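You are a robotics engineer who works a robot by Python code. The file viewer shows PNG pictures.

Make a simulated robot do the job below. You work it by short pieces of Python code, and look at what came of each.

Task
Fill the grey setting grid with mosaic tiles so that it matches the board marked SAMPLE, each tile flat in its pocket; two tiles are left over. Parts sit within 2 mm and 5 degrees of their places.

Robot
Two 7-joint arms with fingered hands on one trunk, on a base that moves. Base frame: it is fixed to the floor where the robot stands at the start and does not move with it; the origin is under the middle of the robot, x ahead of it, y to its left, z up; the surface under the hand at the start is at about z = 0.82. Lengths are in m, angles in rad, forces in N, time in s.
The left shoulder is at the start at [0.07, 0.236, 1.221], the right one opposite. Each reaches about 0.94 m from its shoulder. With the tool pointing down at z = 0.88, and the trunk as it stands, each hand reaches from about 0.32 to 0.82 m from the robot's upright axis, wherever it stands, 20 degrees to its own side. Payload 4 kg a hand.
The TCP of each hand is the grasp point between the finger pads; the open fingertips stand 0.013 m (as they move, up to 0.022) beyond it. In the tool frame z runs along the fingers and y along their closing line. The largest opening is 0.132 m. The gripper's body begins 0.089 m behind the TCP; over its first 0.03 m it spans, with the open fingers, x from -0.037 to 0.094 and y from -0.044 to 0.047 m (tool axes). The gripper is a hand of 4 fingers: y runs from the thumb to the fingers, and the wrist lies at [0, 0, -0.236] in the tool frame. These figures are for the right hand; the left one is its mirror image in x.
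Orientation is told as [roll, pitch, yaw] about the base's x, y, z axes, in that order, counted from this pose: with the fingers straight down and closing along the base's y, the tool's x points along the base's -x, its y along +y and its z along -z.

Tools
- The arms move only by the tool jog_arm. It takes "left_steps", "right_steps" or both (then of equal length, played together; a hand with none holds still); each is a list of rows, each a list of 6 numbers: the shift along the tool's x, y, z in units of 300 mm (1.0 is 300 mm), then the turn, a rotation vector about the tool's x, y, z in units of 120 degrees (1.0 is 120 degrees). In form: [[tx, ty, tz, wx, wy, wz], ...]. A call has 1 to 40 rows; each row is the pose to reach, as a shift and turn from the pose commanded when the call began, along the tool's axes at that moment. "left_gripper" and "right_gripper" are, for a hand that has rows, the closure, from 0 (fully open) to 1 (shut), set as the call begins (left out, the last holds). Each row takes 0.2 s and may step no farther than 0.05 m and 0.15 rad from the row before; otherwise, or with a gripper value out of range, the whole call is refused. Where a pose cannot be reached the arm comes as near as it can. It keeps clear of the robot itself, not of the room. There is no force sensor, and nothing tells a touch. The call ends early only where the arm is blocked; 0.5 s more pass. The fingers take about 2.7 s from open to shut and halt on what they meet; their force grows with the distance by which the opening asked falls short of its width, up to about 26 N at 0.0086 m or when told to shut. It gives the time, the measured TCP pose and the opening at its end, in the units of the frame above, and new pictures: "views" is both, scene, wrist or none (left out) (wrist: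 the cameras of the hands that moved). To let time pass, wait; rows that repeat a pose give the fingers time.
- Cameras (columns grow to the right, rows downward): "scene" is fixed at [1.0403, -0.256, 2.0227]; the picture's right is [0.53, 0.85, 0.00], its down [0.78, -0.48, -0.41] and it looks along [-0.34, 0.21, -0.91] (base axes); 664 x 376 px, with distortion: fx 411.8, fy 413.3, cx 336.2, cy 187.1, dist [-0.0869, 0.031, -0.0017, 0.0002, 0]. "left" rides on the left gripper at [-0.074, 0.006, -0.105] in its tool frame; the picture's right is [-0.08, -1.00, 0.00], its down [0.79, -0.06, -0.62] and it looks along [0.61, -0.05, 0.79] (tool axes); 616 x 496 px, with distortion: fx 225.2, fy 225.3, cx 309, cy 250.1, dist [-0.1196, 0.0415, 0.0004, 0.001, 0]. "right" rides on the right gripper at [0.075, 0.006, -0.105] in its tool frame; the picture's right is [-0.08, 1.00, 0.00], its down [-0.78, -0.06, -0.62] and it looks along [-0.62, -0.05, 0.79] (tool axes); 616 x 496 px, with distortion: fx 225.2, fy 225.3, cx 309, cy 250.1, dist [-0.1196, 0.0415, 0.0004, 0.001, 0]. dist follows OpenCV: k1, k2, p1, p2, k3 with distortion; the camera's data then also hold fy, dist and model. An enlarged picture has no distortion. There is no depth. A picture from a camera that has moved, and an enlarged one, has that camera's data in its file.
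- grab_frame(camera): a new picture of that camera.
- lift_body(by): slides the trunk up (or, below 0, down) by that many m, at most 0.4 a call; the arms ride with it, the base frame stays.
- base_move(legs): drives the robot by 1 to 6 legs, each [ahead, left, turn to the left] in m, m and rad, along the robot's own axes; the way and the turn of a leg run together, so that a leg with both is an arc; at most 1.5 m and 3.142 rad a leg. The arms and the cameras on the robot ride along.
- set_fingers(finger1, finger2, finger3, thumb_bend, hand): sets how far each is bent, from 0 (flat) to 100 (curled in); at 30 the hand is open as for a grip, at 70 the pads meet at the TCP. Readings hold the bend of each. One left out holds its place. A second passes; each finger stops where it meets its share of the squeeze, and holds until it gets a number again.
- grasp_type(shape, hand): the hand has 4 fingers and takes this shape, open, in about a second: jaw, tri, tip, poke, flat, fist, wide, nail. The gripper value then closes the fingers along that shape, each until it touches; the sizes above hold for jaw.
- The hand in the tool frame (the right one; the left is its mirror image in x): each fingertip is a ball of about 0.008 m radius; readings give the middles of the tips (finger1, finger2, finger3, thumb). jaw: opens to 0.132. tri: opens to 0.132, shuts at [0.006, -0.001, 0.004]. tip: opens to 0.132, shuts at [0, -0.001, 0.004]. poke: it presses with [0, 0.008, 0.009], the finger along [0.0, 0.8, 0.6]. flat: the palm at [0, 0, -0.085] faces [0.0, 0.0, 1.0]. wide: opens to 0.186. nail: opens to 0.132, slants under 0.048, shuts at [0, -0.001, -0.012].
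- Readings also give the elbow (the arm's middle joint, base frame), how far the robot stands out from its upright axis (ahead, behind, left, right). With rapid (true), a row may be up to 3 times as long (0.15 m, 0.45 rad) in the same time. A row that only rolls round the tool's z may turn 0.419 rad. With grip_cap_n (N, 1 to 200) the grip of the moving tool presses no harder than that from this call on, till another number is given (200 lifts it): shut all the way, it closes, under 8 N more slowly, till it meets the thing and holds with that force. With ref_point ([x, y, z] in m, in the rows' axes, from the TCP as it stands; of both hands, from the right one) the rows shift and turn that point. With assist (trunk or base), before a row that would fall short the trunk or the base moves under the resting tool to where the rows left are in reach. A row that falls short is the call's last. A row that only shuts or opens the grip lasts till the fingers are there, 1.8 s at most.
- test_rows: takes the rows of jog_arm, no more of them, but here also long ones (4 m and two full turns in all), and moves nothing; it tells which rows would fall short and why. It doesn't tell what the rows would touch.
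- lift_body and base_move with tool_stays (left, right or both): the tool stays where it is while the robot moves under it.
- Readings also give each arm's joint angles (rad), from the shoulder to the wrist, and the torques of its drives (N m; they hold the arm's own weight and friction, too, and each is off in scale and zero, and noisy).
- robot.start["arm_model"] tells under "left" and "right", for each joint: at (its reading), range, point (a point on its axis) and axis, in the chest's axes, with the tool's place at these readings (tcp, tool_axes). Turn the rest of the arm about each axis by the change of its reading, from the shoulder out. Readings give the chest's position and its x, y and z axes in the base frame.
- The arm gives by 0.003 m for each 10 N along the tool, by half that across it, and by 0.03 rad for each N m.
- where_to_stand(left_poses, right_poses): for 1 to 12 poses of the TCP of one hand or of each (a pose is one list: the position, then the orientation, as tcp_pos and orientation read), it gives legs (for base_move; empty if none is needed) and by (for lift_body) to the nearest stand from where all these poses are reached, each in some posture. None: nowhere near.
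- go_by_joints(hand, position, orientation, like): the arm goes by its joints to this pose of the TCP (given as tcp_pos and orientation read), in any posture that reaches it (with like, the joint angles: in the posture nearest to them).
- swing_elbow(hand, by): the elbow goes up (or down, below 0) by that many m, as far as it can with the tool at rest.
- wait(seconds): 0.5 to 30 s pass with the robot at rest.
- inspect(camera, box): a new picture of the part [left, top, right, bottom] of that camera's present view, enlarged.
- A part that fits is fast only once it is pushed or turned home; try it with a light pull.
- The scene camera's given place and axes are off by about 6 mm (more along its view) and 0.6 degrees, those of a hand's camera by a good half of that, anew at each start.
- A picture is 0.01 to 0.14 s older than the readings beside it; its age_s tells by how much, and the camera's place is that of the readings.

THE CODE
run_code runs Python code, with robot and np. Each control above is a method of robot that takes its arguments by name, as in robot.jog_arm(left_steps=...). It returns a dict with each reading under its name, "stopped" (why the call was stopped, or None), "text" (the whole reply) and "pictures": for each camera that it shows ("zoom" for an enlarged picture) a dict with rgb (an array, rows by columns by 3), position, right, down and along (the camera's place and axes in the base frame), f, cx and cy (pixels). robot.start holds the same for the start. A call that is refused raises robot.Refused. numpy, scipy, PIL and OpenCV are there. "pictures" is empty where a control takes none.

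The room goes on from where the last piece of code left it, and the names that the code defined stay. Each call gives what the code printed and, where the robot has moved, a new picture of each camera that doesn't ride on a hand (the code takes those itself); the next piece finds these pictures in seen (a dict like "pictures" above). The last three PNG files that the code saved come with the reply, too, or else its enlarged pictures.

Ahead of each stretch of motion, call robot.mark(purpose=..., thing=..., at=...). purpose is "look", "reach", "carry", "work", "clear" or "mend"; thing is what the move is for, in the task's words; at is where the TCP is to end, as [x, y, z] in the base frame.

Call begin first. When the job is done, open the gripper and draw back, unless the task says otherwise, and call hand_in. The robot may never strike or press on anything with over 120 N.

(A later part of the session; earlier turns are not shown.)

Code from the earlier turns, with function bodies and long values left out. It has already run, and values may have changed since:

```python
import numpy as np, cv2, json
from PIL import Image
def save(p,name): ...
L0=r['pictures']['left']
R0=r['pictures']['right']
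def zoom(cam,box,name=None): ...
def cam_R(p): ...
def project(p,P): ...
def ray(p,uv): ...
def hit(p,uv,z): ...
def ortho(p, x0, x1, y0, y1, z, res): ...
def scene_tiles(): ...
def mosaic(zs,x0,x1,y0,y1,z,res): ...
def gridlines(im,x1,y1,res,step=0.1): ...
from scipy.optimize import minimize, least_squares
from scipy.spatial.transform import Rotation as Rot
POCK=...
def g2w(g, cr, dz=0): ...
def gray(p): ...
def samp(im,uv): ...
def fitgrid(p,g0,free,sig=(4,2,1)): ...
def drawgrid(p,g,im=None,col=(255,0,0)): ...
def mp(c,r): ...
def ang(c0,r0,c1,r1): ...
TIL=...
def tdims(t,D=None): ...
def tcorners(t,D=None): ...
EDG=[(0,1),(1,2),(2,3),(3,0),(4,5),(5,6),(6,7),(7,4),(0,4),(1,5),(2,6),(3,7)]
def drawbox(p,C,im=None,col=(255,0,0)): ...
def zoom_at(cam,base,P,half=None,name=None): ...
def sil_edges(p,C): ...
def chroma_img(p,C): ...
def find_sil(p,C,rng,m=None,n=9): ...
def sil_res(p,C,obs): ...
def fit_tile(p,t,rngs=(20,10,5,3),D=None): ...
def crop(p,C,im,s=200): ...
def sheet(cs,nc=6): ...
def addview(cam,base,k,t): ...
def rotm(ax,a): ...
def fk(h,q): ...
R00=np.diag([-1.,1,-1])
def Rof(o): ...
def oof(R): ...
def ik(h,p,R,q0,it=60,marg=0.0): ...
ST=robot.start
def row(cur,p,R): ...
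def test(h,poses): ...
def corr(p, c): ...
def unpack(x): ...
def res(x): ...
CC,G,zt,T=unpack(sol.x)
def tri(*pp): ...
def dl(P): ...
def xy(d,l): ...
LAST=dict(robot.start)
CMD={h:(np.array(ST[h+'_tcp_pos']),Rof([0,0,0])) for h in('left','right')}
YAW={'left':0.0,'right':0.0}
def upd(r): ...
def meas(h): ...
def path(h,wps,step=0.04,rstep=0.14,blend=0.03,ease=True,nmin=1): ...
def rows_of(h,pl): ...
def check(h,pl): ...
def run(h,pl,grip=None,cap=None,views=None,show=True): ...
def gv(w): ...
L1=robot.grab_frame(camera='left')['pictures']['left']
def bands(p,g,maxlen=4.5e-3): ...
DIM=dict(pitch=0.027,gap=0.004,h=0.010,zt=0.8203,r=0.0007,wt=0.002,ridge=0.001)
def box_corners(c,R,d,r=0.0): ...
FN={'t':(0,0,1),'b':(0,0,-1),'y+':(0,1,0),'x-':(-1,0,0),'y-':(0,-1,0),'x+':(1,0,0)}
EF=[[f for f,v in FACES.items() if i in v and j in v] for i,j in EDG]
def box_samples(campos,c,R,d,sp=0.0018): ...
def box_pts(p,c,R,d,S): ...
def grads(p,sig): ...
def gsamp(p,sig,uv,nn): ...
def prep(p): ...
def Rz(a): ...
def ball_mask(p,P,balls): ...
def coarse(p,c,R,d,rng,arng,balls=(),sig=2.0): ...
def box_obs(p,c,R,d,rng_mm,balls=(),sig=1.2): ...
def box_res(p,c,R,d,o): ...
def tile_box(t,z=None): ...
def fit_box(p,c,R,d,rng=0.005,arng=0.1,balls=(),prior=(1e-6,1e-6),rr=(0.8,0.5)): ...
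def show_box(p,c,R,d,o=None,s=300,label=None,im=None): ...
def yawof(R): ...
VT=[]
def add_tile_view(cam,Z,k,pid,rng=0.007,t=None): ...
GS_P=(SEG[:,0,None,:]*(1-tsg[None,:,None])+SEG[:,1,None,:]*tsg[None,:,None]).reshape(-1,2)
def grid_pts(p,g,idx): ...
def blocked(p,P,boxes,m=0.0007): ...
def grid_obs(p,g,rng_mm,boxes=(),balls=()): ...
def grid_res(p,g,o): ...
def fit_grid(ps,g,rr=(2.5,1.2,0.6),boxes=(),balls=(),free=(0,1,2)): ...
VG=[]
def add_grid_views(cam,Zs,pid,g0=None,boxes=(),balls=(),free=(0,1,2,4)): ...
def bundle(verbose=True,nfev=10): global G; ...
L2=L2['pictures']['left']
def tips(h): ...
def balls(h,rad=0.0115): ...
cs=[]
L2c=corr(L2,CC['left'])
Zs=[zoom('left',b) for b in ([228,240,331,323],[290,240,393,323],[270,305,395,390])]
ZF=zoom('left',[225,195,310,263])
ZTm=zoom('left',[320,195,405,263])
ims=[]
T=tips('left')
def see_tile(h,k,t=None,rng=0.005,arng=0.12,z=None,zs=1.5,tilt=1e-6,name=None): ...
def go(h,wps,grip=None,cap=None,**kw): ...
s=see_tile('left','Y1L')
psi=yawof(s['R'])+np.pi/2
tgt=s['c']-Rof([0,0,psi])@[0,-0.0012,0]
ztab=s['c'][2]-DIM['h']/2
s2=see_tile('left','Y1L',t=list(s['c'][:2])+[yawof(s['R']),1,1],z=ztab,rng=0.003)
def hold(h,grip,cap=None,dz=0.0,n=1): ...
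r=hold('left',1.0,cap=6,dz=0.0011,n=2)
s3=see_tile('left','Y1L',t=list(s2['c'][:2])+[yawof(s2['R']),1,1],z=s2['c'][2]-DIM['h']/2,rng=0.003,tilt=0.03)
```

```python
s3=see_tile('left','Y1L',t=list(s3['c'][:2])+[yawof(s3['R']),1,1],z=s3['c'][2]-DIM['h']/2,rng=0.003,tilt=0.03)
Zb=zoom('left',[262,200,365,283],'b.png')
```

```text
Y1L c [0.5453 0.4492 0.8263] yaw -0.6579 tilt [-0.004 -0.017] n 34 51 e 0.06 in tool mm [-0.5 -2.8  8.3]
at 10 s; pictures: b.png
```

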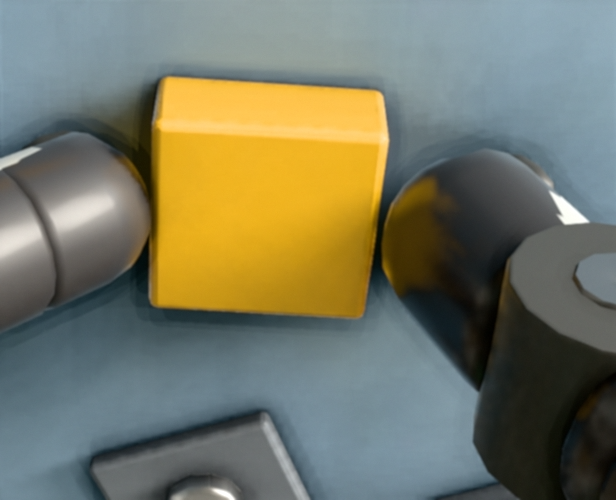

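```python
r=hold('left',1.0,cap=6,n=1)
print(r['left_fingertips'],r['left_bend'],r['left_joint torques'])
s3=see_tile('left','Y1L',t=list(s3['c'][:2])+[yawof(s3['R']),1,1],z=s3['c'][2]-DIM['h']/2,rng=0.003,tilt=0.03)
Zb=zoom('left',[262,200,365,283],'b.png')
```

```text
left t 10.2 rows 1 pos [0.5423 0.451  0.8342] err mm [-3.2 -0.7  1. ] rot err [ 0.0003 -0.0028  0.0062] w 0.0212 q [ 1.84  0.98 -2.23  1.48 -1.14  0.18 -1.75] stopped None
[[-0.0235, 0.0936, -0.0047], [0.0003, 0.0156, 0.0056], [0.0229, 0.0927, -0.0039], [0.0001, -0.0199, 0.0026]] [11.0, 65.0, 11.0, 63.0] [15.44, -2.97, 6.26, -0.41, -0.56, 0.08, -0.04]
Y1L c [0.5455 0.4491 0.8264] yaw -0.6472 tilt [-0.01  -0.012] n 27 51 e 0.05 in tool mm [-0.4 -3.7  7.8]
at 10 s; pictures: scene, b.png
```

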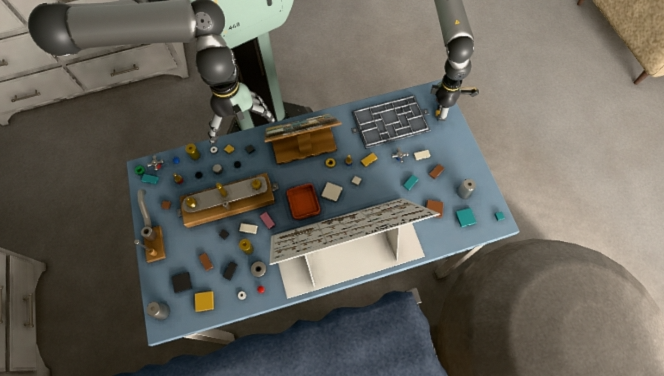

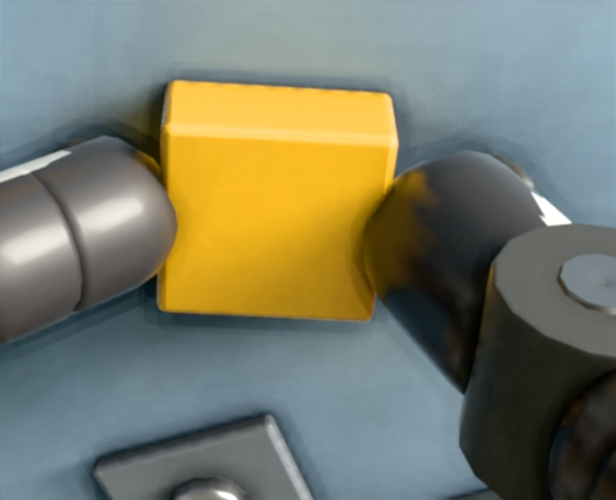

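```python
def pocket(k,g=None):
    g=G if g is None else g; _,c0,r0,nc,nr=POCK[k]; return g2w(g,[c0+nc/2,r0+nr/2])
def see_held(h,k,s,rng=0.002,arng=0.06,zs=1.0,tilt=0.04):
    tp,tR=meas(h); c=tp+tR@s['loc']; R=tR@s['locR']; d=s['d']
    base=corr(robot.grab_frame(camera=h)['pictures'][h],CC[h])
    a=project(base,box_corners(c,R,d+[0.016,0.016,0])); lo=a.min(0);hi=a.max(0); hw=max((hi-lo)[0]/2,(hi-lo)[1]/2*616/496,616/12)
    Z=prep(zoom_at(h,base,c,half=hw)); p=corr(Z,CC[h])
    c,R,o,e,sc=fit_box(p,c,R,d,rng,arng,balls(h),prior=(zs,tilt),rr=(0.8,0.5,0.4))
    loc=tR.T@(c-tp); 
    print(k,'held c',np.round(c,4),'yaw',round(yawof(R),4),'tilt',np.round(R[:2,2],3),'n',len(o['S']),o['n'],'e',round(e,2),'in tool mm',np.round(loc*1e3,1))
    return dict(c=c,R=R,d=d,o=o,e=e,Z=Z,p=p,im=show_box(p,c,R,d,s=400,label=k),loc=loc,locR=tR.T@R,base=base)
P=pocket('Y1a'); robot.mark(purpose='carry',thing='small yellow mosaic tile',at=[P[0],P[1],0.84])
p,_=meas('left')
r=go('left',[(p+[0,0,0.028],yawof(meas('left')[1]@R00))],step=0.009)
print(r['left_fingertips'],r['left_bend'])
s4=see_held('left','Y1L',s3)
Image.fromarray(s4['im']).save('a.png'); Zb=zoom('left',[235,165,385,286],'b.png')
```

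```text
left t 11.6 rows 5 pos [0.5439 0.45   0.8598] err mm [-1.6 -1.7 -1.4] rot err [0.0006 0.0008 0.0062] w 0.0204 q [ 1.89  0.99 -2.22  1.49 -1.21  0.2  -1.75] stopped None
[[-0.0228, 0.082, 0.0023], [0.0003, 0.0156, 0.0056], [0.0232, 0.0831, 0.0026], [0.0001, -0.0199, 0.0026]] [21.0, 65.0, 21.0, 63.0]
Y1L held c [0.5453 0.4493 0.852 ] yaw -0.6572 tilt [-0.007 -0.012] n 0 63 e 9 in tool mm [-0.4 -1.6  7.8]
at 12 s; pictures: scene, a.png, b.png
```

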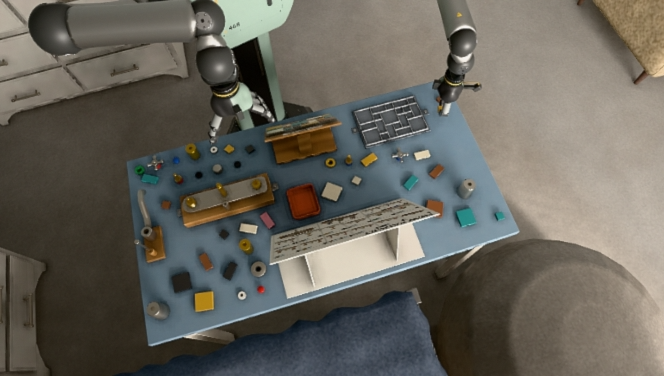

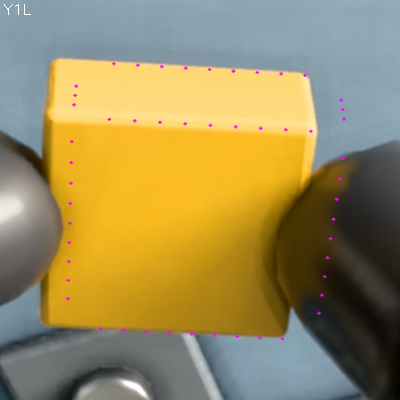

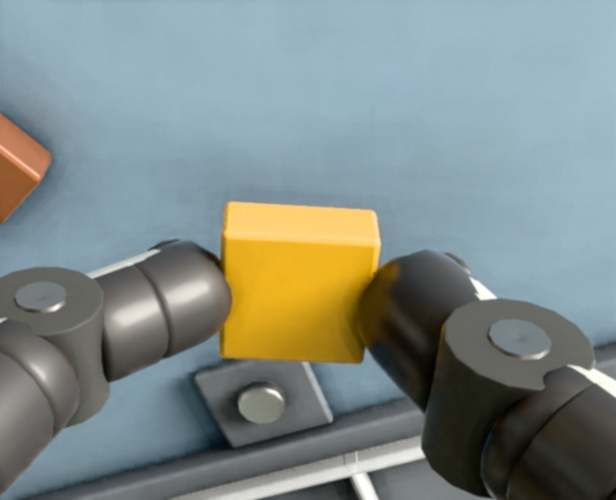

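```python
def box_samples(campos,c,R,d,sp=0.0011):
    C=box_corners(c,R,d,DIM['r']); out=[]
    for e,(i,j) in enumerate(EDG):
        m=(C[i]+C[j])/2; v=campos-m; v/=np.linalg.norm(v)
        dots=[v@(R@np.array(FN[f],float)) for f in EF[e]]
        if max(dots)<=0: continue
        sil=min(dots)<=0
        if not sil and min(dots)<0.2: continue
        L=np.linalg.norm(C[i]-C[j]); n=max(2,int(L/sp/(1 if L<0.03 else 1.4)))
        for t in (np.linspace(0.0005/L,1-0.0005/L,n) if L>0.015 else np.linspace(0.15,0.85,5)): out.append((e,t,sil))
    return np.array(out,float)
def balls(h,rad=0.0088):
    p,R=meas(h); F=np.array(LAST[h+'_fingertips']); 
    f=F[1]*[0,1,0]+[0,-0.0005,0.0053]; t=F[3]*[0,1,0]+[0,0,0.003]
    B=[(f,rad),(t,rad+0.0012),(f+[0,0.007,-0.005],rad),(f+[0,0.014,-0.010],rad+0.001),(t+[0,-0.003,-0.008],rad+0.0015),(t+[0,-0.008,-0.018],rad+0.004),(t+[0,-0.016,-0.028],rad+0.005)]
    return [(R@b+p,r) for b,r in B]
def ball_mask(p,P,balls):
    ok=np.ones(len(P),bool); d=P-p['position']; L=np.linalg.norm(d,axis=1); d/=L[:,None]
    for b,rad in balls:
        v=b-p['position']; s=d@v; ok&=~((np.linalg.norm(v-d*s[:,None],axis=1)<rad)&(s<L+0.006))
    return ok
def fit_box(p,c,R,d,rng=0.005,arng=0.1,balls=(),prior=(1e-6,1e-6),rr=(0.8,0.5)):
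    prep(p); c=np.array(c,float); sc=0
    if rng>0: sc,c,R=coarse(p,c,R,d,rng,arng,balls)
    c0,R0_=c.copy(),R.copy(); v=np.zeros(6)
    mk=lambda v:(c0+np.r_[v[:2]*1e-3,v[2]*prior[0]*1e-3],Rot.from_rotvec([v[3]*prior[1],v[4]*prior[1],v[5]*0.03]).as_matrix()@R0_)
    for q in rr:
        o=box_obs(p,*mk(v),d,q,balls)
        if len(o['S'])<8: return c,R,o,9,sc
        r=least_squares(lambda v:np.r_[box_res(p,*mk(v),d,o)/0.2*0.5,v[2:5],v[[0,1,5]]*0.2],v,loss='soft_l1',f_scale=0.7); v=r.x
    c,R=mk(v); return c,R,o,np.median(np.abs(box_res(p,c,R,d,o))),sc
s4=see_held('left','Y1L',s3)
im=Zb['rgb'].copy(); p=corr(Zb,CC['left'])
for P,rad in balls('left'):
    q=project(p,P); cv2.circle(im,tuple(np.round(q).astype(int)),int(rad*p['f']/((P-p['position'])@p['along'])),(255,0,255),1)
Image.fromarray(s4['im']).save('a.png'); Image.fromarray(im).save('b.png')
```

```text
Y1L held c [0.5459 0.4497 0.8527] yaw -0.6594 tilt [-0.018 -0.046] n 52 105 e 0.05 in tool mm [-1.  -1.8  7.1]
at 12 s; pictures: a.png, b.png
```

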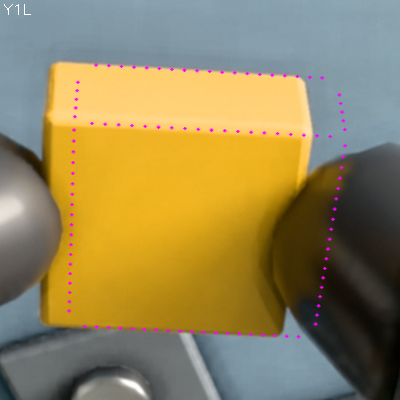

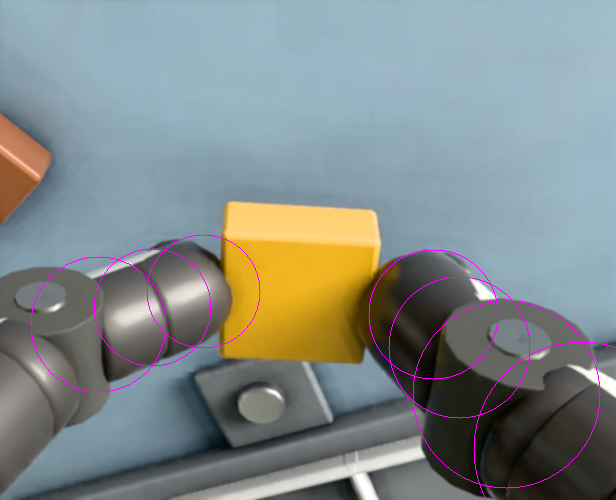

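```python
def rel(p,tp,tR): return tR.T@(p['position']-tp), tR.T@cam_R(p)
for nm,p,tp,o in (('L0',L0,ST['left_tcp_pos'],ST['left_orientation']),('R0',R0,ST['right_tcp_pos'],ST['right_orientation']),('L1',L1,[0.5339,0.4401,0.9585],[0.004,0,0.916])):
    a,b=rel(p,np.array(tp),Rof(o)); print(nm,np.round(a*1e3,2),np.round(b.T,4).tolist())
tp,tR=meas('left')
for nm,p in (('Zb',Zb),('s4',s4['Z'])):
    a,b=rel(p,tp,tR); print(nm,np.round(a*1e3,2),np.round(b.T,4).tolist(),p['position'],p['f'],p['cx'],p['cy'])
for s_ in (s,s2,s3): print(s_['Z']['position'],s_['Z']['right'],s_['loc'])
print(tp,LAST['left_orientation'])
r=robot.test_rows(left_steps=[[0,0,0,0,0,0]]); print(r['text']); print(np.round(tips('left'),4))
```

```text
L0 [ -73.6     5.03 -103.44] [[-0.0753, -0.9972, -0.0013], [0.7854, -0.0585, -0.6162], [0.6144, -0.0474, 0.7876]]
R0 [  75.2     5.4  -103.33] [[-0.0769, 0.997, 0.0006], [-0.7854, -0.0602, -0.6161], [-0.6142, -0.0478, 0.7877]]
L1 [ -76.09    7.4  -104.97] [[-0.076, -0.9971, -0.0017], [0.7857, -0.0588, -0.6158], [0.6139, -0.0481, 0.7879]]
Zb [ -74.91    7.41 -105.39] [[-0.0757, -0.9971, 0.0021], [0.7842, -0.0609, -0.6175], [0.6159, -0.0451, 0.7866]] [0.5843 0.5135 0.9652] 897.9 304.1 352.3
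s4 [ -74.91    7.41 -105.39] [[-0.0757, -0.9971, 0.0021], [0.7842, -0.0609, -0.6175], [0.6159, -0.0451, 0.7866]] [0.5843 0.5135 0.9652] 1341.0 277.4 350.9
[0.584  0.5143 0.9726] [ 0.8371 -0.547  -0.002 ] [ 0.00093029 -0.00360945  0.04483154]
[0.586  0.5126 0.939 ] [ 0.8325 -0.5541 -0.001 ] [-0.00024164 -0.00191125  0.00829938]
[0.5854 0.5118 0.9393] [ 8.328e-01 -5.536e-01  4.000e-04] [-0.00044732 -0.00371379  0.00783419]
[0.5439 0.45   0.8598] [0.001, 0.0, 0.907]
every row is in reach
left fingertips at the last pose, as now bent (base frame): [[0.493, 0.521, 0.859], [0.531, 0.461, 0.856], [0.464, 0.485, 0.859], [0.559, 0.439, 0.858]]
[[0.4934 0.5185 0.8576]
 [0.5314 0.4594 0.8542]
 [0.4641 0.4829 0.8573]
 [0.5595 0.4377 0.8572]]
at 12 s; pictures: scene
```

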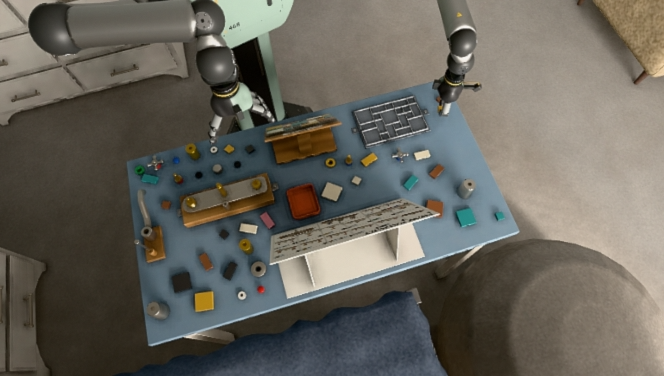

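```python
def orth(M): u,s,vt=np.linalg.svd(M); return u@vt
MOUNT={'left':(np.array([-0.0745,0.006,-0.105]),orth(np.array([[-0.0760,-0.9971,-0.0003],[0.7853,-0.0595,-0.6163],[0.6145,-0.047,0.7875]]).T)),
       'right':(np.array([0.0748,0.006,-0.105]),orth(np.array([[-0.0762,0.9971,-0.0003],[-0.7853,-0.0597,-0.6163],[-0.6145,-0.047,0.7875]]).T))}
OFF={'left':np.array([-0.0022,-0.0012,-0.0003]),'right':np.zeros(3)}
WP={}
def workpose(h,pic=None):
    """working pose of the TCP: commanded place plus a steady offset; axes from the readings"""
    if pic is not None:
        Rc=cam_R(pic)@MOUNT[h][1].T; WP[h]=(CMD[h][0]+OFF[h],orth(Rc+meas(h)[1]))
        WP[h+'_read']=(pic['position']-WP[h][1]@MOUNT[h][0]+meas(h)[0])/2
    return WP[h]
def repose(h,Z,pos=None):
    tp,tR=WP[h]; tp=tp if pos is None else pos
    q=dict(Z); q['position']=tp+tR@MOUNT[h][0]; q['right'],q['down'],q['along']=(tR@MOUNT[h][1]).T; return prep(q)
def snap(h):
    b=robot.grab_frame(camera=h)['pictures'][h]; workpose(h,b); return corr(repose(h,b),CC[h])
def balls(h,rad=0.0088,half=None):
    p,R=WP[h]; F=np.array(LAST[h+'_fingertips'])
    if half is None: yf,yt=F[1][1],F[3][1]
    else: yf,yt=half[0]+half[1]+0.0065,half[0]-half[1]-0.0075
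    f=np.array([0,yf,0.0053]); t=np.array([0,yt,0.003])
    B=[(f,rad),(t,rad+0.0012),(f+[0,0.007,-0.005],rad),(f+[0,0.014,-0.010],rad+0.001),(t+[0,-0.003,-0.008],rad+0.0015),(t+[0,-0.008,-0.018],rad+0.004),(t+[0,-0.016,-0.028],rad+0.005),(f+[0,0.024,-0.018],0.014),(f+[0,0.034,-0.032],0.014),(t+[0,-0.026,-0.04],0.016)]
    return [(R@b+p,r) for b,r in B]
def zoom_box(h,base,c,R,d,m=0.016):
    a=project(base,box_corners(c,R,d+[m,m,0])); lo=a.min(0);hi=a.max(0); hw=max((hi-lo)[0]/2,(hi-lo)[1]/2*616/496,616/12); mid=(lo+hi)/2; hh=hw*496/616
    return repose(h,zoom(h,[max(0,mid[0]-hw),max(0,mid[1]-hh),min(616,mid[0]+hw),min(496,mid[1]+hh)]))
def pack(h,k,c,R,d,o,e,Z,p,base,tag):
    tp,tR=WP[h]; loc=tR.T@(c-tp)
    print(k,tag,np.round(c,4),'yaw',round(yawof(R),4),'tilt',np.round(R[:2,2],3),'n %d/%d'%(len(o['S']),o['n']),'e',round(e,2),'in tool mm',np.round(loc*1e3,1))
    return dict(k=k,c=c,R=R,d=d,o=o,e=e,Z=Z,p=p,im=show_box(p,c,R,d,s=400,label=k+' '+tag),loc=loc,locR=tR.T@R,base=base)
def see_tile(h,k,t=None,rng=0.007,arng=0.12,z=None,zs=1.5,tilt=1e-6):
    t=t or TIL[k]; base=snap(h); c,R,d=tile_box(t,z); Z=zoom_box(h,base,c,R,d,0.02); p=corr(Z,CC[h])
    c,R,o,e,sc=fit_box(p,c,R,d,rng,arng,balls(h),prior=(zs,tilt),rr=(1.0,0.6,0.5))
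    return pack(h,k,c,R,d,o,e,Z,p,base,'lying')
def see_held(h,s,rng=0.003,arng=0.06,zs=1.0,tilt=0.04):
    base=snap(h); tp,tR=WP[h]; c=tp+tR@s['loc']; R=tR@s['locR']; d=s['d']; Z=zoom_box(h,base,c,R,d); p=corr(Z,CC[h])
    half=(s['loc'][1],np.abs(s['locR'][1])@d/2)
    c,R,o,e,sc=fit_box(p,c,R,d,rng,arng,balls(h,half=half),prior=(zs,tilt),rr=(0.8,0.5,0.4))
    return pack(h,s['k'],c,R,d,o,e,Z,p,base,'held')
def go(h,wps,grip=None,cap=None,test=False,**kw):
    """waypoints (working position, commanded yaw)"""
    pl=path(h,[(np.array(p)-OFF[h],y) for p,y in wps],**kw)
    c=check(h,pl)
    if test or not c.startswith('every row'): print(len(pl),c)
    if test: return pl
    assert c.startswith('every row')
    return run(h,pl,grip,cap)
s3['k']='Y1L'; s3['loc']=np.array([-0.0005,-0.001,0.008])
s4=see_held('left',s3,rng=0.005)
Image.fromarray(s4['im']).save('a.png')
def place_pose(h,s,pk,g,psi_near,zbottom):
    """TCP working position and commanded yaw that put the held tile over pocket pk with its underside at zbottom"""
    _,c0,r0,nc,nr=POCK[pk]; per=np.pi/2 if nc==nr else np.pi
    want=g[2]+(0 if nr>=nc else np.pi/2); cur=yawof(s['R'])
    dpsi=want-cur; dpsi+=per*np.round((psi_near-YAW[h]-dpsi)/per)
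    P=pocket(pk,g); P[2]=zbottom+DIM['h']/2
    return P-Rz(dpsi)@(s['c']-WP[h][0]),YAW[h]+dpsi
P,psi=place_pose('left',s4,'Y1a',G,1.32,G[4]+0.016); print(P,psi)
pl=go('left',[(P,psi)],test=True,step=0.03)
```

```text
Y1L held [0.5441 0.4503 0.8527] yaw -0.6655 tilt [-0.005 -0.041] n 75/105 e 0.08 in tool mm [-0.4 -0.7  8.2]
[0.45098684 0.39617947 0.85944424] 1.3185006487005566
6 every row is in reach
at 12 s; pictures: scene, a.png
```

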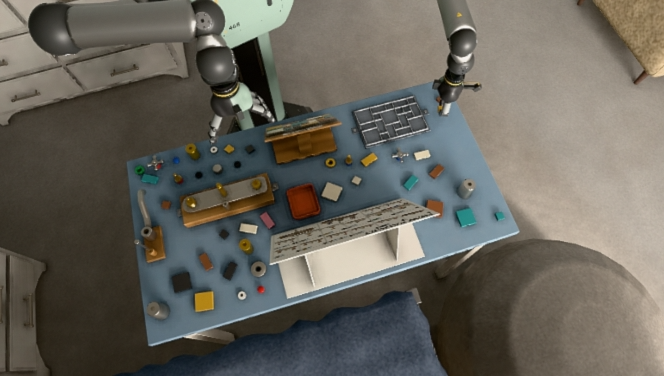

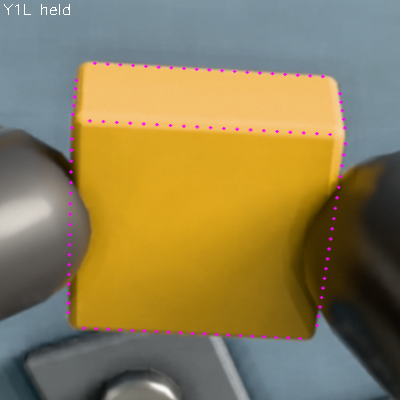

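```python
PLACED={}
def placed_boxes(g):
    out=[]
    for pk,(dx,dy,da) in PLACED.items():
        _,c0,r0,nc,nr=POCK[pk]; c=pocket(pk,g)+Rz(g[2])@[dx,dy,0]; c[2]=g[4]-WALLH+DIM['h']/2
        out.append((c,Rz(g[2]+da),np.array([nr*DIM['pitch']-DIM['gap'],nc*DIM['pitch']-DIM['gap'],DIM['h']])))
    return out
WALLH=0.005
def grid_zooms(h,base,g,maxn=4):
    uv=project(base,g2w(g,np.array([[c,r] for c in np.arange(-0.3,8.4,0.43) for r in np.arange(-0.3,5.4,0.43)])))
    uv=uv[(uv[:,0]>60)&(uv[:,0]<556)&(uv[:,1]>25)&(uv[:,1]<385)]
    lo=uv.min(0)-4;hi=uv.max(0)+4; nx=int(np.ceil((hi[0]-lo[0])/190)); ny=int(np.ceil((hi[1]-lo[1])/153)); Zs=[]
    for i in range(nx):
        for j in range(ny):
            a=lo+(hi-lo)*[i/nx,j/ny]; b=lo+(hi-lo)*[(i+1)/nx,(j+1)/ny]
            if ((uv>a)&(uv<b)).all(1).sum()>=4: Zs.append(repose(h,zoom(h,[a[0],a[1],b[0]+1,b[1]+1])))
    return Zs
def tiltcam(p,w,piv):
    R=Rot.from_rotvec([w[0],w[1],0]).as_matrix(); q=dict(p); q['position']=piv+R@(p['position']-piv)
    for k in('right','down','along'): q[k]=R@p[k]
    return q
def see_grid(h,s=None,g0=None,rr=(3.0,1.5,0.8,0.5),pid=None):
    base=snap(h); g=np.array(G if g0 is None else g0,float); Zs=grid_zooms(h,base,g); ps=[corr(Z,CC[h]) for Z in Zs]
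    B=balls(h) if s is None else balls(h,half=(s['loc'][1],np.abs(s['locR'][1])@s['d']/2)); piv=WP[h][0]; w=np.zeros(2); z0=g[4]
    for q in rr:
        bx=placed_boxes(g)+([] if s is None else [(s['c'],s['R'],s['d'])])
        os_=[grid_obs(tiltcam(p,w,piv),g,q,bx,B) for p in ps]
        def f(v):
            gg=g+np.array([v[0]*1e-3,v[1]*1e-3,v[2]*1e-2,0,v[3]*1e-3]); ww=w+v[4:]*0.003
            return np.concatenate([grid_res(tiltcam(p,ww,piv),gg,o) for p,o in zip(ps,os_) if len(o['idx'])]+[[(gg[4]-z0)/0.003*0.3],ww/0.003*0.3])
        r=least_squares(f,np.zeros(6),loss='cauchy',f_scale=0.2*max(1,q)); v=r.x
        g=g+np.array([v[0]*1e-3,v[1]*1e-3,v[2]*1e-2,0,v[3]*1e-3]); w=w+v[4:]*0.003
    e=np.median(np.abs(r.fun)); n=sum(len(o['idx']) for o in os_)
    print('grid',np.round(g,4),'vs G mm',np.round((g-G)[[0,1,4]]*1e3,1),'dyaw',round(g[2]-G[2],4),'tilt',np.round(w,4),'n',n,'e',round(e,3))
    if pid:
        for Z,o in zip(Zs,os_):
            if len(o['idx'])>5: VG.append(dict(cam=h,p={k:v for k,v in repose(h,Z,WP[h+'_read']).items() if k not in('_c',)},o=o,pid=pid))
    return dict(g=g,w=w,piv=piv,ps=ps,os=os_,n=n,e=e)
def show_place(h,sg,s,pk,half=95):
    base=snap(h); uv=project(base,s['c'] if s else pocket(pk,sg['g'])); hh=half*496/616
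    Z=repose(h,zoom(h,[uv[0]-half,uv[1]-hh,uv[0]+half,uv[1]+hh])); p0=corr(Z,CC[h]); p=tiltcam(p0,sg['w'],sg['piv']); im=Z['rgb'].copy()
    uv,_,P,_=grid_pts(p,sg['g'],np.arange(len(GS_P))); ok=~blocked(p,P,placed_boxes(sg['g'])+([(s['c'],s['R'],s['d'])] if s else []),0)
    for q in uv[ok]:
        if np.abs(q).max()<2000: cv2.circle(im,tuple(np.round(q*16).astype(int)),18,(255,0,0),-1,cv2.LINE_AA,4)
    if s:
        for q in box_pts(p0,s['c'],s['R'],s['d'],box_samples(p0['position'],s['c'],s['R'],s['d'],0.002))[0]: cv2.circle(im,tuple(np.round(q*16).astype(int)),14,(255,0,255),-1,cv2.LINE_AA,4)
    return im
P,psi=place_pose('left',s4,'Y1a',G,1.32,G[4]+0.013)
r=go('left',[([P[0]+0.02,P[1]+0.012,P[2]+0.004],psi-0.03),(P,psi)],grip=gv(0.016),cap=6,step=0.03,blend=0.015)
print(r['left_fingertips'],r['left_bend'])
s5=see_held('left',s4); sg=see_grid('left',s5,pid='left3')
Image.fromarray(show_place('left',sg,s5,'Y1a')).save('a.png'); save(robot.grab_frame(camera='left')['pictures']['left'],'b.png')
print('off mm',np.round((pocket('Y1a',sg['g'])-s5['c'])*1e3,2))
```

```text
left t 13.1 rows 6 pos [0.4501 0.3963 0.8564] err mm [-3.1 -1.1 -0.3] rot err [-0.0046  0.0022 -0.0035] w 0.0204 q [ 1.89  1.19 -2.13  1.94 -1.28  0.02 -1.11] stopped None
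[[-0.0233, 0.0809, 0.0025], [0.0003, 0.0156, 0.0056], [0.0229, 0.0813, 0.0026], [0.0001, -0.0199, 0.0026]] [23.0, 65.0, 23.0, 63.0]
Y1L held [0.4518 0.3963 0.8482] yaw -0.2565 tilt [ 0.02  -0.035] n 77/105 e 0.11 in tool mm [-0.4 -0.7  8.2]
grid [ 0.4811  0.2906 -0.2503  0.027   0.8312] vs G mm [ 0.1 -0.8  0.9] dyaw -0.0026 tilt [ 0.0012 -0.0036] n 196 e 0.08
off mm [  0.36  -0.69 -17.01]
at 13 s; pictures: scene, a.png, b.png
```

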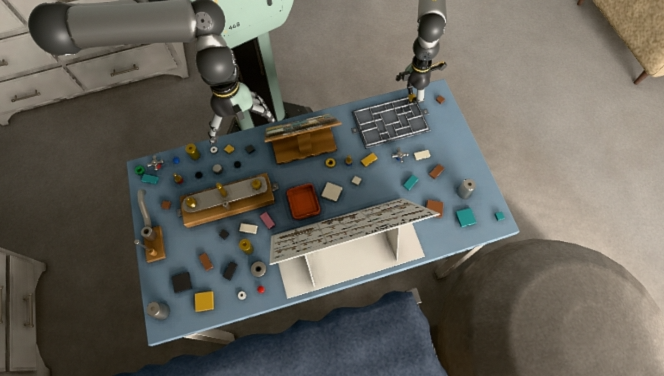

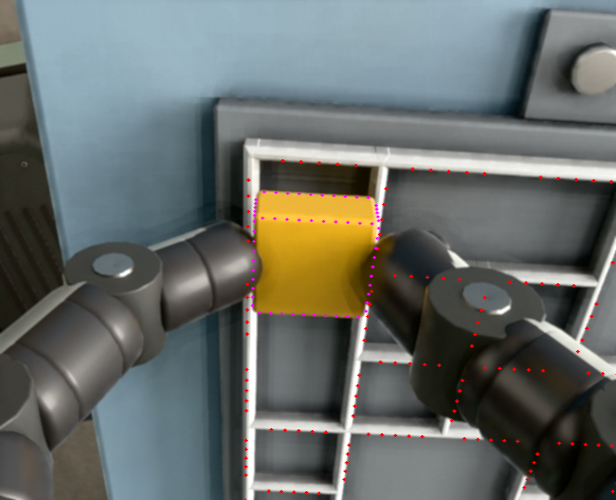

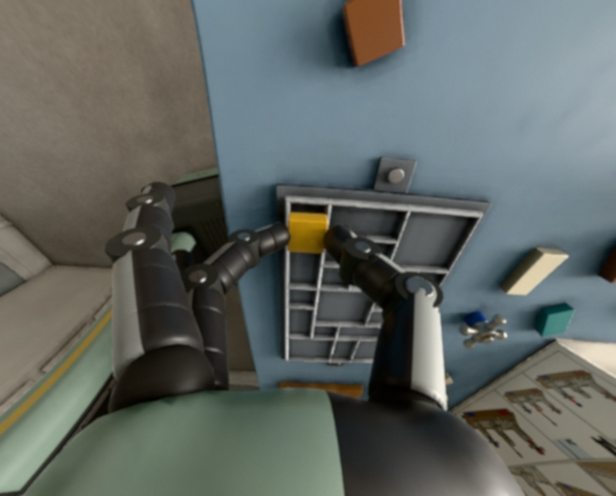

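```python
def lower(h,s,sg,pk,zrel,step=0.006):
    P,psi=place_pose(h,s,pk,sg['g'],YAW[h],sg['g'][4]+zrel); cur=WP[h][0]
    return go(h,[([P[0],P[1],cur[2]+(P[2]-cur[2])*0.4],psi),(P,psi)],step=step,blend=0.002)
def offs(s,sg,pk):
    g=sg['g']; v=Rz(-g[2])@(s['c']-pocket(pk,g))*1e3; a=(yawof(s['R'])-g[2]+np.pi/4)%(np.pi/2)-np.pi/4
    print('tile off pocket: d %.2f l %.2f mm, yaw %.2f deg, underside above wall shoulder %.1f mm'%(v[0],v[1],np.degrees(a),v[2]-DIM['h']*500)); return v,a
r=lower('left',s5,sg,'Y1a',0.0005)
s6=see_held('left',s5); sg=see_grid('left',s6,g0=sg['g'],pid='left4'); offs(s6,sg,'Y1a')
Image.fromarray(show_place('left',sg,s6,'Y1a',half=60)).save('a.png')
```

```text
left t 14.1 rows 4 pos [0.4507 0.3947 0.8457] err mm [-2.8 -2.   0.5] rot err [-0.0051  0.0044  0.0013] w 0.0204 q [ 1.86  1.18 -2.14  1.92 -1.26  0.01 -1.1 ] stopped None
Y1L held [0.4522 0.3961 0.8373] yaw -0.2383 tilt [ 0.008 -0.028] n 77/105 e 0.12 in tool mm [-0.8 -0.7  7.5]
grid [ 0.4802  0.2911 -0.2494  0.027   0.8305] vs G mm [-0.8 -0.3  0.2] dyaw -0.0017 tilt [ 0.0013 -0.0033] n 212 e 0.086
tile off pocket: d 0.96 l 0.19 mm, yaw 0.64 deg, underside above wall shoulder 1.9 mm
at 14 s; pictures: scene, a.png
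```

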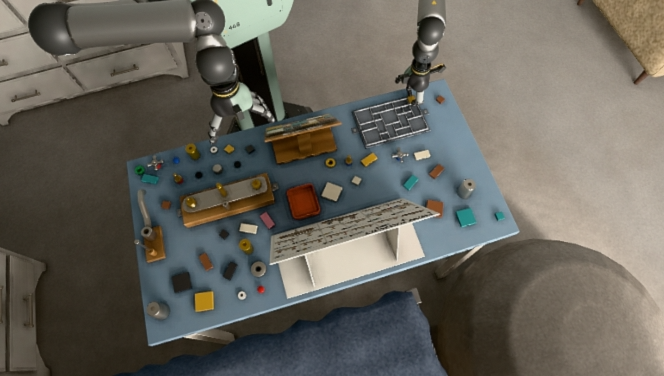

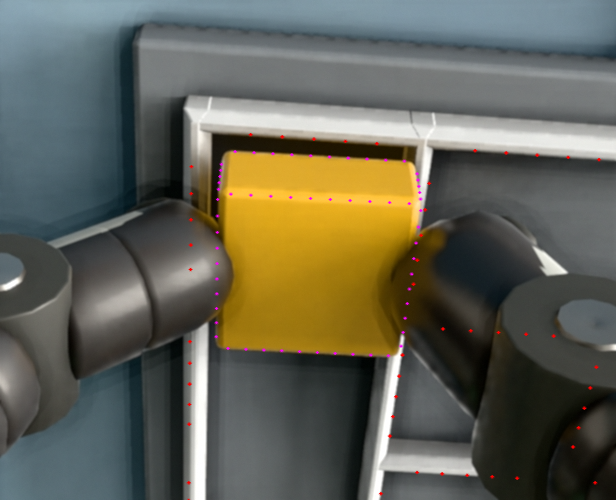

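```python
P,psi=place_pose('left',s6,'Y1a',sg['g'],YAW['left'],sg['g'][4]-0.0003)
r=go('left',[(P,psi)])
s7=see_held('left',s5,zs=0.4); sg=see_grid('left',s7,g0=sg['g']); v,a=offs(s7,sg,'Y1a')
im1=show_place('left',sg,s7,'Y1a',half=60); ims=[im1]
if np.abs(v[:2]).max()<1.2:
    robot.mark(purpose='clear',thing='small yellow mosaic tile',at=list(WP['left'][0]+[0,0,0.04]))
    r=hold('left',gv(0.034)); print(r['left_fingertips'],r['left_bend'])
    ims.append(show_place('left',sg,None,'Y1a',half=60))
    t=list(pocket('Y1a',sg['g'])[:2])+[sg['g'][2],1,1]
    s8=see_tile('left','Y1L',t=t,z=sg['g'][4]-0.005,rng=0.002,arng=0.05,tilt=0.03); offs(s8,sg,'Y1a'); Image.fromarray(s8['im']).save('b.png')
Image.fromarray(np.hstack(ims)).save('a.png')
```

```text
left t 14.6 rows 1 pos [0.4493 0.3968 0.8429] err mm [-3.3  0.1 -0. ] rot err [ 0.0017 -0.0015  0.0024] w 0.0204 q [ 1.86  1.18 -2.14  1.93 -1.25 -0.   -1.11] stopped None
Y1L held [0.4513 0.3961 0.835 ] yaw -0.2562 tilt [ 0.012 -0.033] n 75/105 e 0.12 in tool mm [-0.7 -0.8  7.7]
grid [ 0.4808  0.2906 -0.249   0.027   0.83  ] vs G mm [-0.2 -0.7 -0.3] dyaw -0.0013 tilt [ 0.0017 -0.0009] n 218 e 0.105
tile off pocket: d -0.50 l 0.30 mm, yaw -0.41 deg, underside above wall shoulder 0.1 mm
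left t 16.0 rows 1 pos [0.4492 0.3967 0.843 ] err mm [-3.4 -0.   0.1] rot err [ 0.0017 -0.0015  0.0024] w 0.0335 q [ 1.86  1.18 -2.14  1.93 -1.25 -0.   -1.11] stopped None
[[-0.023, 0.1012, -0.0122], [0.0004, 0.0249, 0.0055], [0.0236, 0.1013, -0.0121], [-0.0004, -0.0265, 0.0036]] [2.0, 60.0, 2.0, 60.0]
Y1L lying [0.4511 0.3946 0.8296] yaw -0.2322 tilt [-0.027 -0.022] n 105/105 e 0.04 in tool mm [ 0.8 -1.  13. ]
tile off pocket: d -0.28 l -1.20 mm, yaw 0.96 deg, underside above wall shoulder -5.3 mm
at 16 s; pictures: scene, b.png, a.png
```

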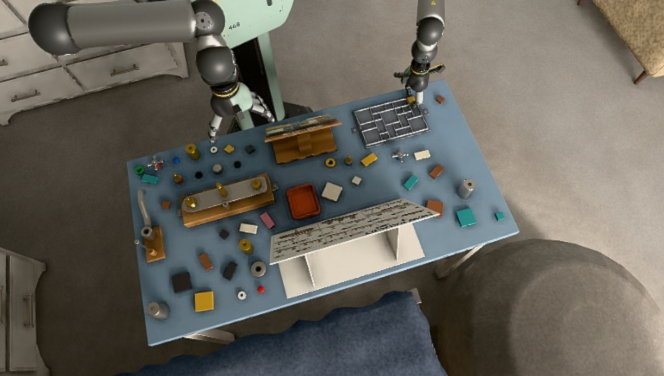

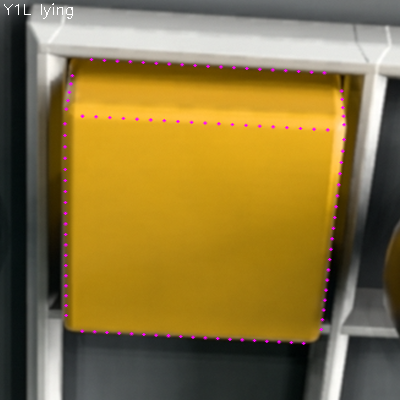

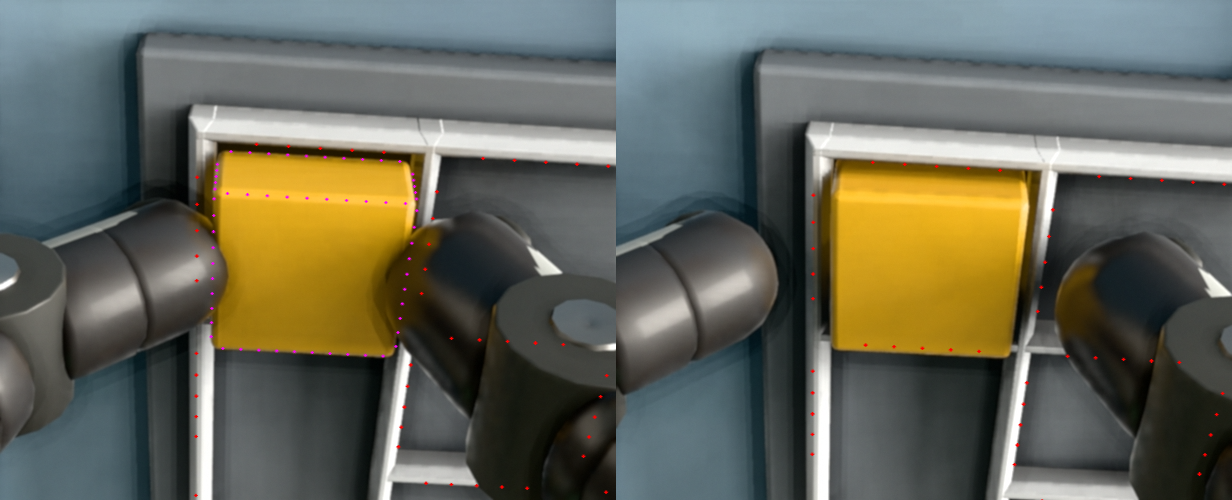

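```python
PLACED['Y1a']=(0,0,0)
NAME={'Y':'yellow','B':'brown','T':'teal','C':'cream','D':'dark grey'}
def nm(k): return '%s %s mosaic tile'%({'1':'small','2':'oblong','4':'large'}[k[1]],NAME[k[0]])
GZ=0.0091      # tile centre below the TCP when pinched
GY={'left':-0.0012,'right':-0.0012}; GX={'left':0.0,'right':0.0}
def psi_for(tyaw,t,near,longway=False):
    per=np.pi/2 if t[3]==t[4] else np.pi; a=tyaw+(np.pi/2 if longway else 0)
    return a+per*np.round((near-a)/per)
def gwidth(t,longway=False): return tdims(t)[0 if longway else 1]
def grasp_pt(h,c,psi): return np.array(c)-Rof([0,0,psi])@[GX[h],GY[h],GZ]
def approach(h,k,near,via=(),lift=0.03,hover=0.03,longway=False,extra=0.014,step=0.04,test=False):
    t=TIL[k]; psi=psi_for(t[2],t,near,longway); P=grasp_pt(h,tile_box(t)[0],psi); cur=CMD[h][0]+OFF[h]
    wps=[(cur+[0,0,lift],YAW[h])] if lift else []
    pts=[wps[-1][0] if wps else cur]+[np.array(v[:3],float) for v in via]+[P+[0,0,hover+0.012]]
    L=np.r_[0,np.cumsum([np.linalg.norm(b-a) for a,b in zip(pts[:-1],pts[1:])])]
    for v,q,s_ in zip(list(via)+[[]],pts[1:],L[1:]): wps.append((q,v[3] if len(v)>3 else YAW[h]+(psi-YAW[h])*s_/L[-1]))
    wps.append((P+[0,0,hover],psi))
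    if not test: robot.mark(purpose='reach',thing=nm(k),at=[float(a) for a in P])
    return go(h,wps,grip=gv(gwidth(t,longway)+extra),step=step,blend=0.02,test=test)
def descend(h,k,longway=False,pid=None,s=None):
    s=s or see_tile(h,k); t=TIL[k]
    assert s['e']<0.2 and len(s['o']['S'])>0.45*s['o']['n'],'poor fit'
    if pid: VT.append(dict(cam=h,p=repose(h,s['Z'],WP[h+'_read']),k=k,o=s['o'],pid=pid))
    ey=yawof(WP[h][1]@CMD[h][1].T)
    psi=psi_for(yawof(s['R']),t,YAW[h],longway); P=grasp_pt(h,s['c'],psi); psi-=ey
    go(h,[([P[0],P[1],P[2]+0.014],psi),(P,psi)],step=0.011,blend=0.005)
    s2=see_tile(h,k,t=list(s['c'][:2])+[yawof(s['R'])]+t[3:],z=s['c'][2]-DIM['h']/2,rng=0.003,arng=0.03,zs=1.0)
    return s,s2
def pinch(h,s2,cap=6):
    w=np.abs(s2['locR'][1])@s2['d']
    r=hold(h,gv(w-0.0065),cap=cap); print(r[h+'_fingertips'],r[h+'_bend'])
    if r[h+'_width']>w-0.0008:
        r=hold(h,gv(w-0.0065),cap=cap); print(r[h+'_fingertips'],r[h+'_bend'])
    s=dict(s2); s['loc']=np.array([s2['loc'][0],-0.001,s2['loc'][2]])
    return see_held(h,s,rng=0.003,zs=0.4,tilt=0.015)
approach('left','B1L',1.6)
sa,sb=descend('left','B1L',pid='left5')
ims=[sa['im'],sb['im']]
if abs(sb['loc'][0])<0.002 and 0.007<sb['loc'][2]<0.0103:
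    sc=pinch('left',sb); ims.append(sc['im'])
Image.fromarray(np.hstack(ims)).save('a.png')
```

```text
left t 17.7 rows 6 pos [0.4991 0.491  0.8636] err mm [-1.4  0.7 -0.5] rot err [-0.0045  0.0022  0.0041] w 0.0371 q [ 1.9   1.17 -2.16  1.57 -1.29  0.13 -0.99] stopped None
B1L lying [0.4984 0.4873 0.8263] yaw -1.3701 tilt [-0.  0.] n 104/105 e 0.09 in tool mm [ 1.6  0.1 37.5]
left t 19.0 rows 5 pos [0.4967 0.4869 0.8355] err mm [-2.7 -1.4 -0.2] rot err [-0.0045  0.0022 -0.0035] w 0.0371 q [ 1.84  1.16 -2.16  1.57 -1.23  0.11 -0.98] stopped None
B1L lying [0.4989 0.4889 0.8255] yaw -1.3804 tilt [-0. -0.] n 102/105 e 0.07 in tool mm [-1.4 -2.   9.9]
left t 20.5 rows 1 pos [0.4968 0.4869 0.8357] err mm [-2.6 -1.4  0. ] rot err [-0.0041  0.0002 -0.0035] w 0.0192 q [ 1.84  1.16 -2.16  1.57 -1.23  0.11 -0.98] stopped None
[[-0.0226, 0.0934, -0.0052], [-0.0005, 0.0172, 0.0049], [0.0235, 0.0881, -0.0012], [0.0001, -0.019, 0.0031]] [10.0, 65.0, 15.0, 64.0]
B1L held [0.497  0.4886 0.8254] yaw -1.3803 tilt [ 0.002 -0.   ] n 70/105 e 0.06 in tool mm [-1.6 -0.1  9.9]
at 21 s; pictures: scene, a.png
```

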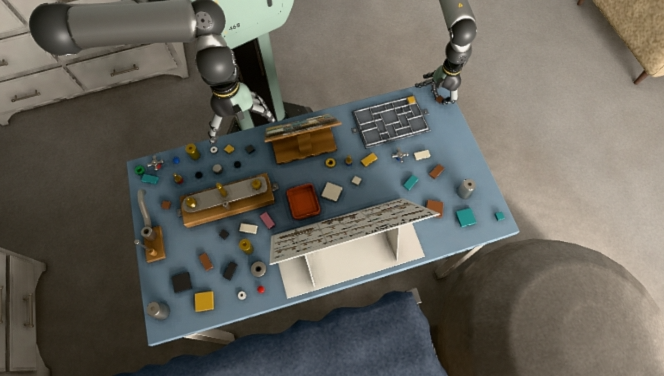

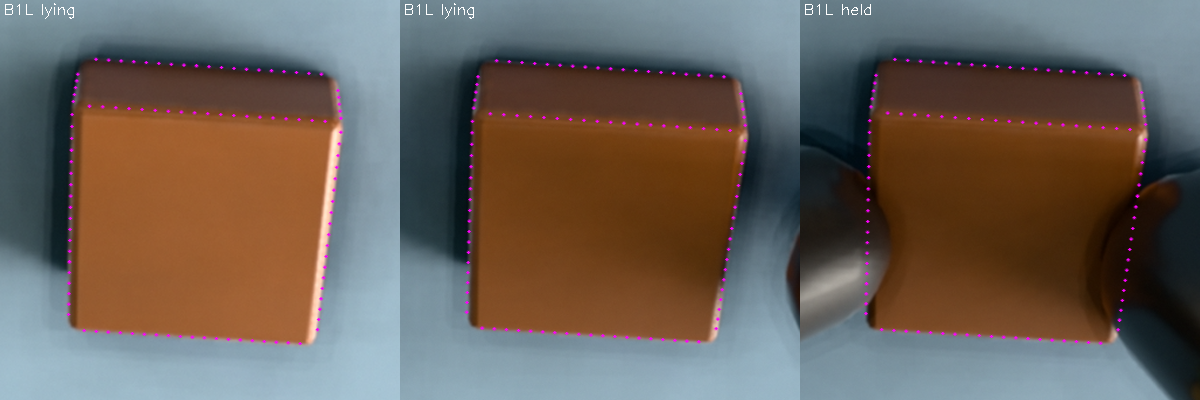

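```python
P=pocket('B1a'); robot.mark(purpose='carry',thing=nm('B1L'),at=[P[0],P[1],0.843])
r=go('left',[(WP['left'][0]+[0,0,0.024],YAW['left'])],step=0.009); print(r['left_fingertips'],r['left_bend'])
sd=see_held('left',sc); Image.fromarray(sd['im']).save('a.png')
```

```text
left t 21.9 rows 5 pos [0.4962 0.4878 0.861 ] err mm [-3.2 -0.5  1.3] rot err [-0.0041  0.0002 -0.0035] w 0.0192 q [ 1.89  1.18 -2.14  1.58 -1.29  0.12 -0.99] stopped None
[[-0.0233, 0.0774, 0.004], [-0.0005, 0.0172, 0.0049], [0.0223, 0.0784, 0.0047], [0.0001, -0.019, 0.0031]] [27.0, 65.0, 27.0, 64.0]
B1L held [0.4973 0.4879 0.8483] yaw -1.3772 tilt [0.004 0.032] n 80/105 e 0.04 in tool mm [-0.8 -0.2 11.1]
at 22 s; pictures: scene, a.png
```

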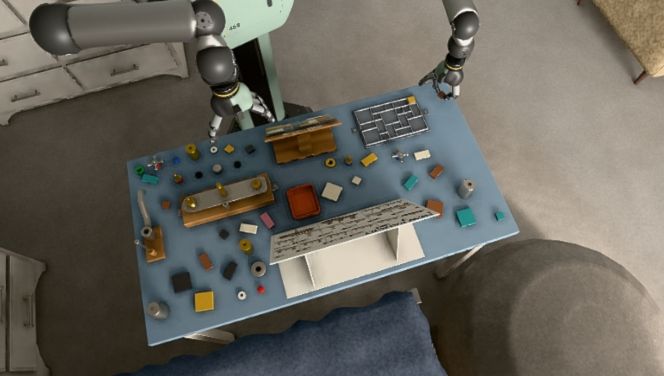

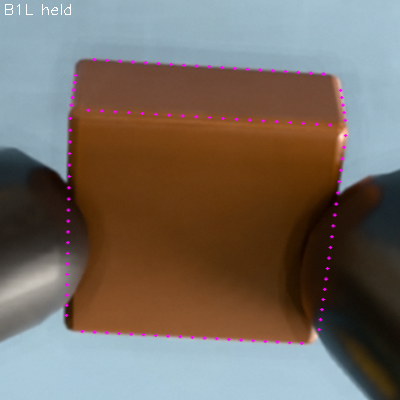

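```python
GAM=[0]
def grads(p,sig):
    key=('g',sig,GAM[0])
    if key not in p['_c']:
        im=np.asarray(p['rgb']).astype(np.float32)
        if GAM[0]==0:
            im=np.log(im+25); L=im.mean(2); ch=np.stack([L*0.8,(im[...,0]-im[...,2])*1.2,(im[...,1]-(im[...,0]+im[...,2])/2)*1.4],-1)
        else:
            ch=(im/255)**GAM[0]; 
            ch=ch/ (cv2.GaussianBlur(ch.mean(2),(0,0),25)[...,None]+0.1**GAM[0])*0.7/GAM[0]
        ch=cv2.GaussianBlur(ch,(0,0),sig)
        p['_c'][key]=(cv2.Sobel(ch,cv2.CV_32F,1,0,ksize=3)/8,cv2.Sobel(ch,cv2.CV_32F,0,1,ksize=3)/8)
    return p['_c'][key]
def refit(s,zs=4,tilt=0.01):
    tR=s['R']@s['locR'].T; tp=s['c']-tR@s['loc']; keep=WP['left']; WP['left']=(tp,tR)
    B=balls('left',half=(s['loc'][1],0.0115)) if s['o']['n']>len(s['o']['S'])*1.15 else []
    WP['left']=keep
    c,R,o,e,_=fit_box(s['p'],s['c'],Rz(yawof(s['R'])),s['d'],0,0,B,prior=(zs,tilt),rr=(0.6,0.4,0.4))
    return tR.T@(c-tp),e,c
for gm in (0,0.7,1.0,1.5,2.2):
    GAM[0]=gm; out=[refit(x) for x in (s4,s5,s6,s7,sb,sc,sd)]
    print(gm,[round(o[0][2]*1e3,1) for o in out],[round(o[1],3) for o in out],'hover',round(refit(sa)[2][2],4))
GAM[0]=0
```

```text
0 [np.float64(8.9), np.float64(8.8), np.float64(7.7), np.float64(7.6), np.float64(9.9), np.float64(9.9), np.float64(10.9)] [np.float64(0.022), np.float64(0.07), np.float64(0.057), np.float64(0.061), np.float64(0.068), np.float64(0.047), np.float64(0.025)] hover 0.8264
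0.7 [np.float64(8.6), np.float64(7.3), np.float64(6.9), np.float64(7.7), np.float64(9.5), np.float64(9.6), np.float64(10.6)] [np.float64(0.023), np.float64(0.044), np.float64(0.043), np.float64(0.046), np.float64(0.092), np.float64(0.057), np.float64(0.039)] hover 0.8262
1.0 [np.float64(8.5), np.float64(7.3), np.float64(7.0), np.float64(7.8), np.float64(9.4), np.float64(9.6), np.float64(10.5)] [np.float64(0.022), np.float64(0.038), np.float64(0.042), np.float64(0.024), np.float64(0.071), np.float64(0.046), np.float64(0.029)] hover 0.8262
1.5 [np.float64(8.5), np.float64(7.4), np.float64(7.4), np.float64(8.1), np.float64(9.1), np.float64(9.3), np.float64(10.3)] [np.float64(0.026), np.float64(0.044), np.float64(0.041), np.float64(0.017), np.float64(0.063), np.float64(0.06), np.float64(0.037)] hover 0.8262
2.2 [np.float64(8.5), np.float64(7.5), np.float64(7.8), np.float64(8.5), np.float64(9.0), np.float64(8.9), np.float64(10.1)] [np.float64(0.026), np.float64(0.059), np.float64(0.041), np.float64(0.032), np.float64(0.082), np.float64(0.088), np.float64(0.022)] hover 0.8261
at 22 s; pictures: none, as the robot has not moved
```

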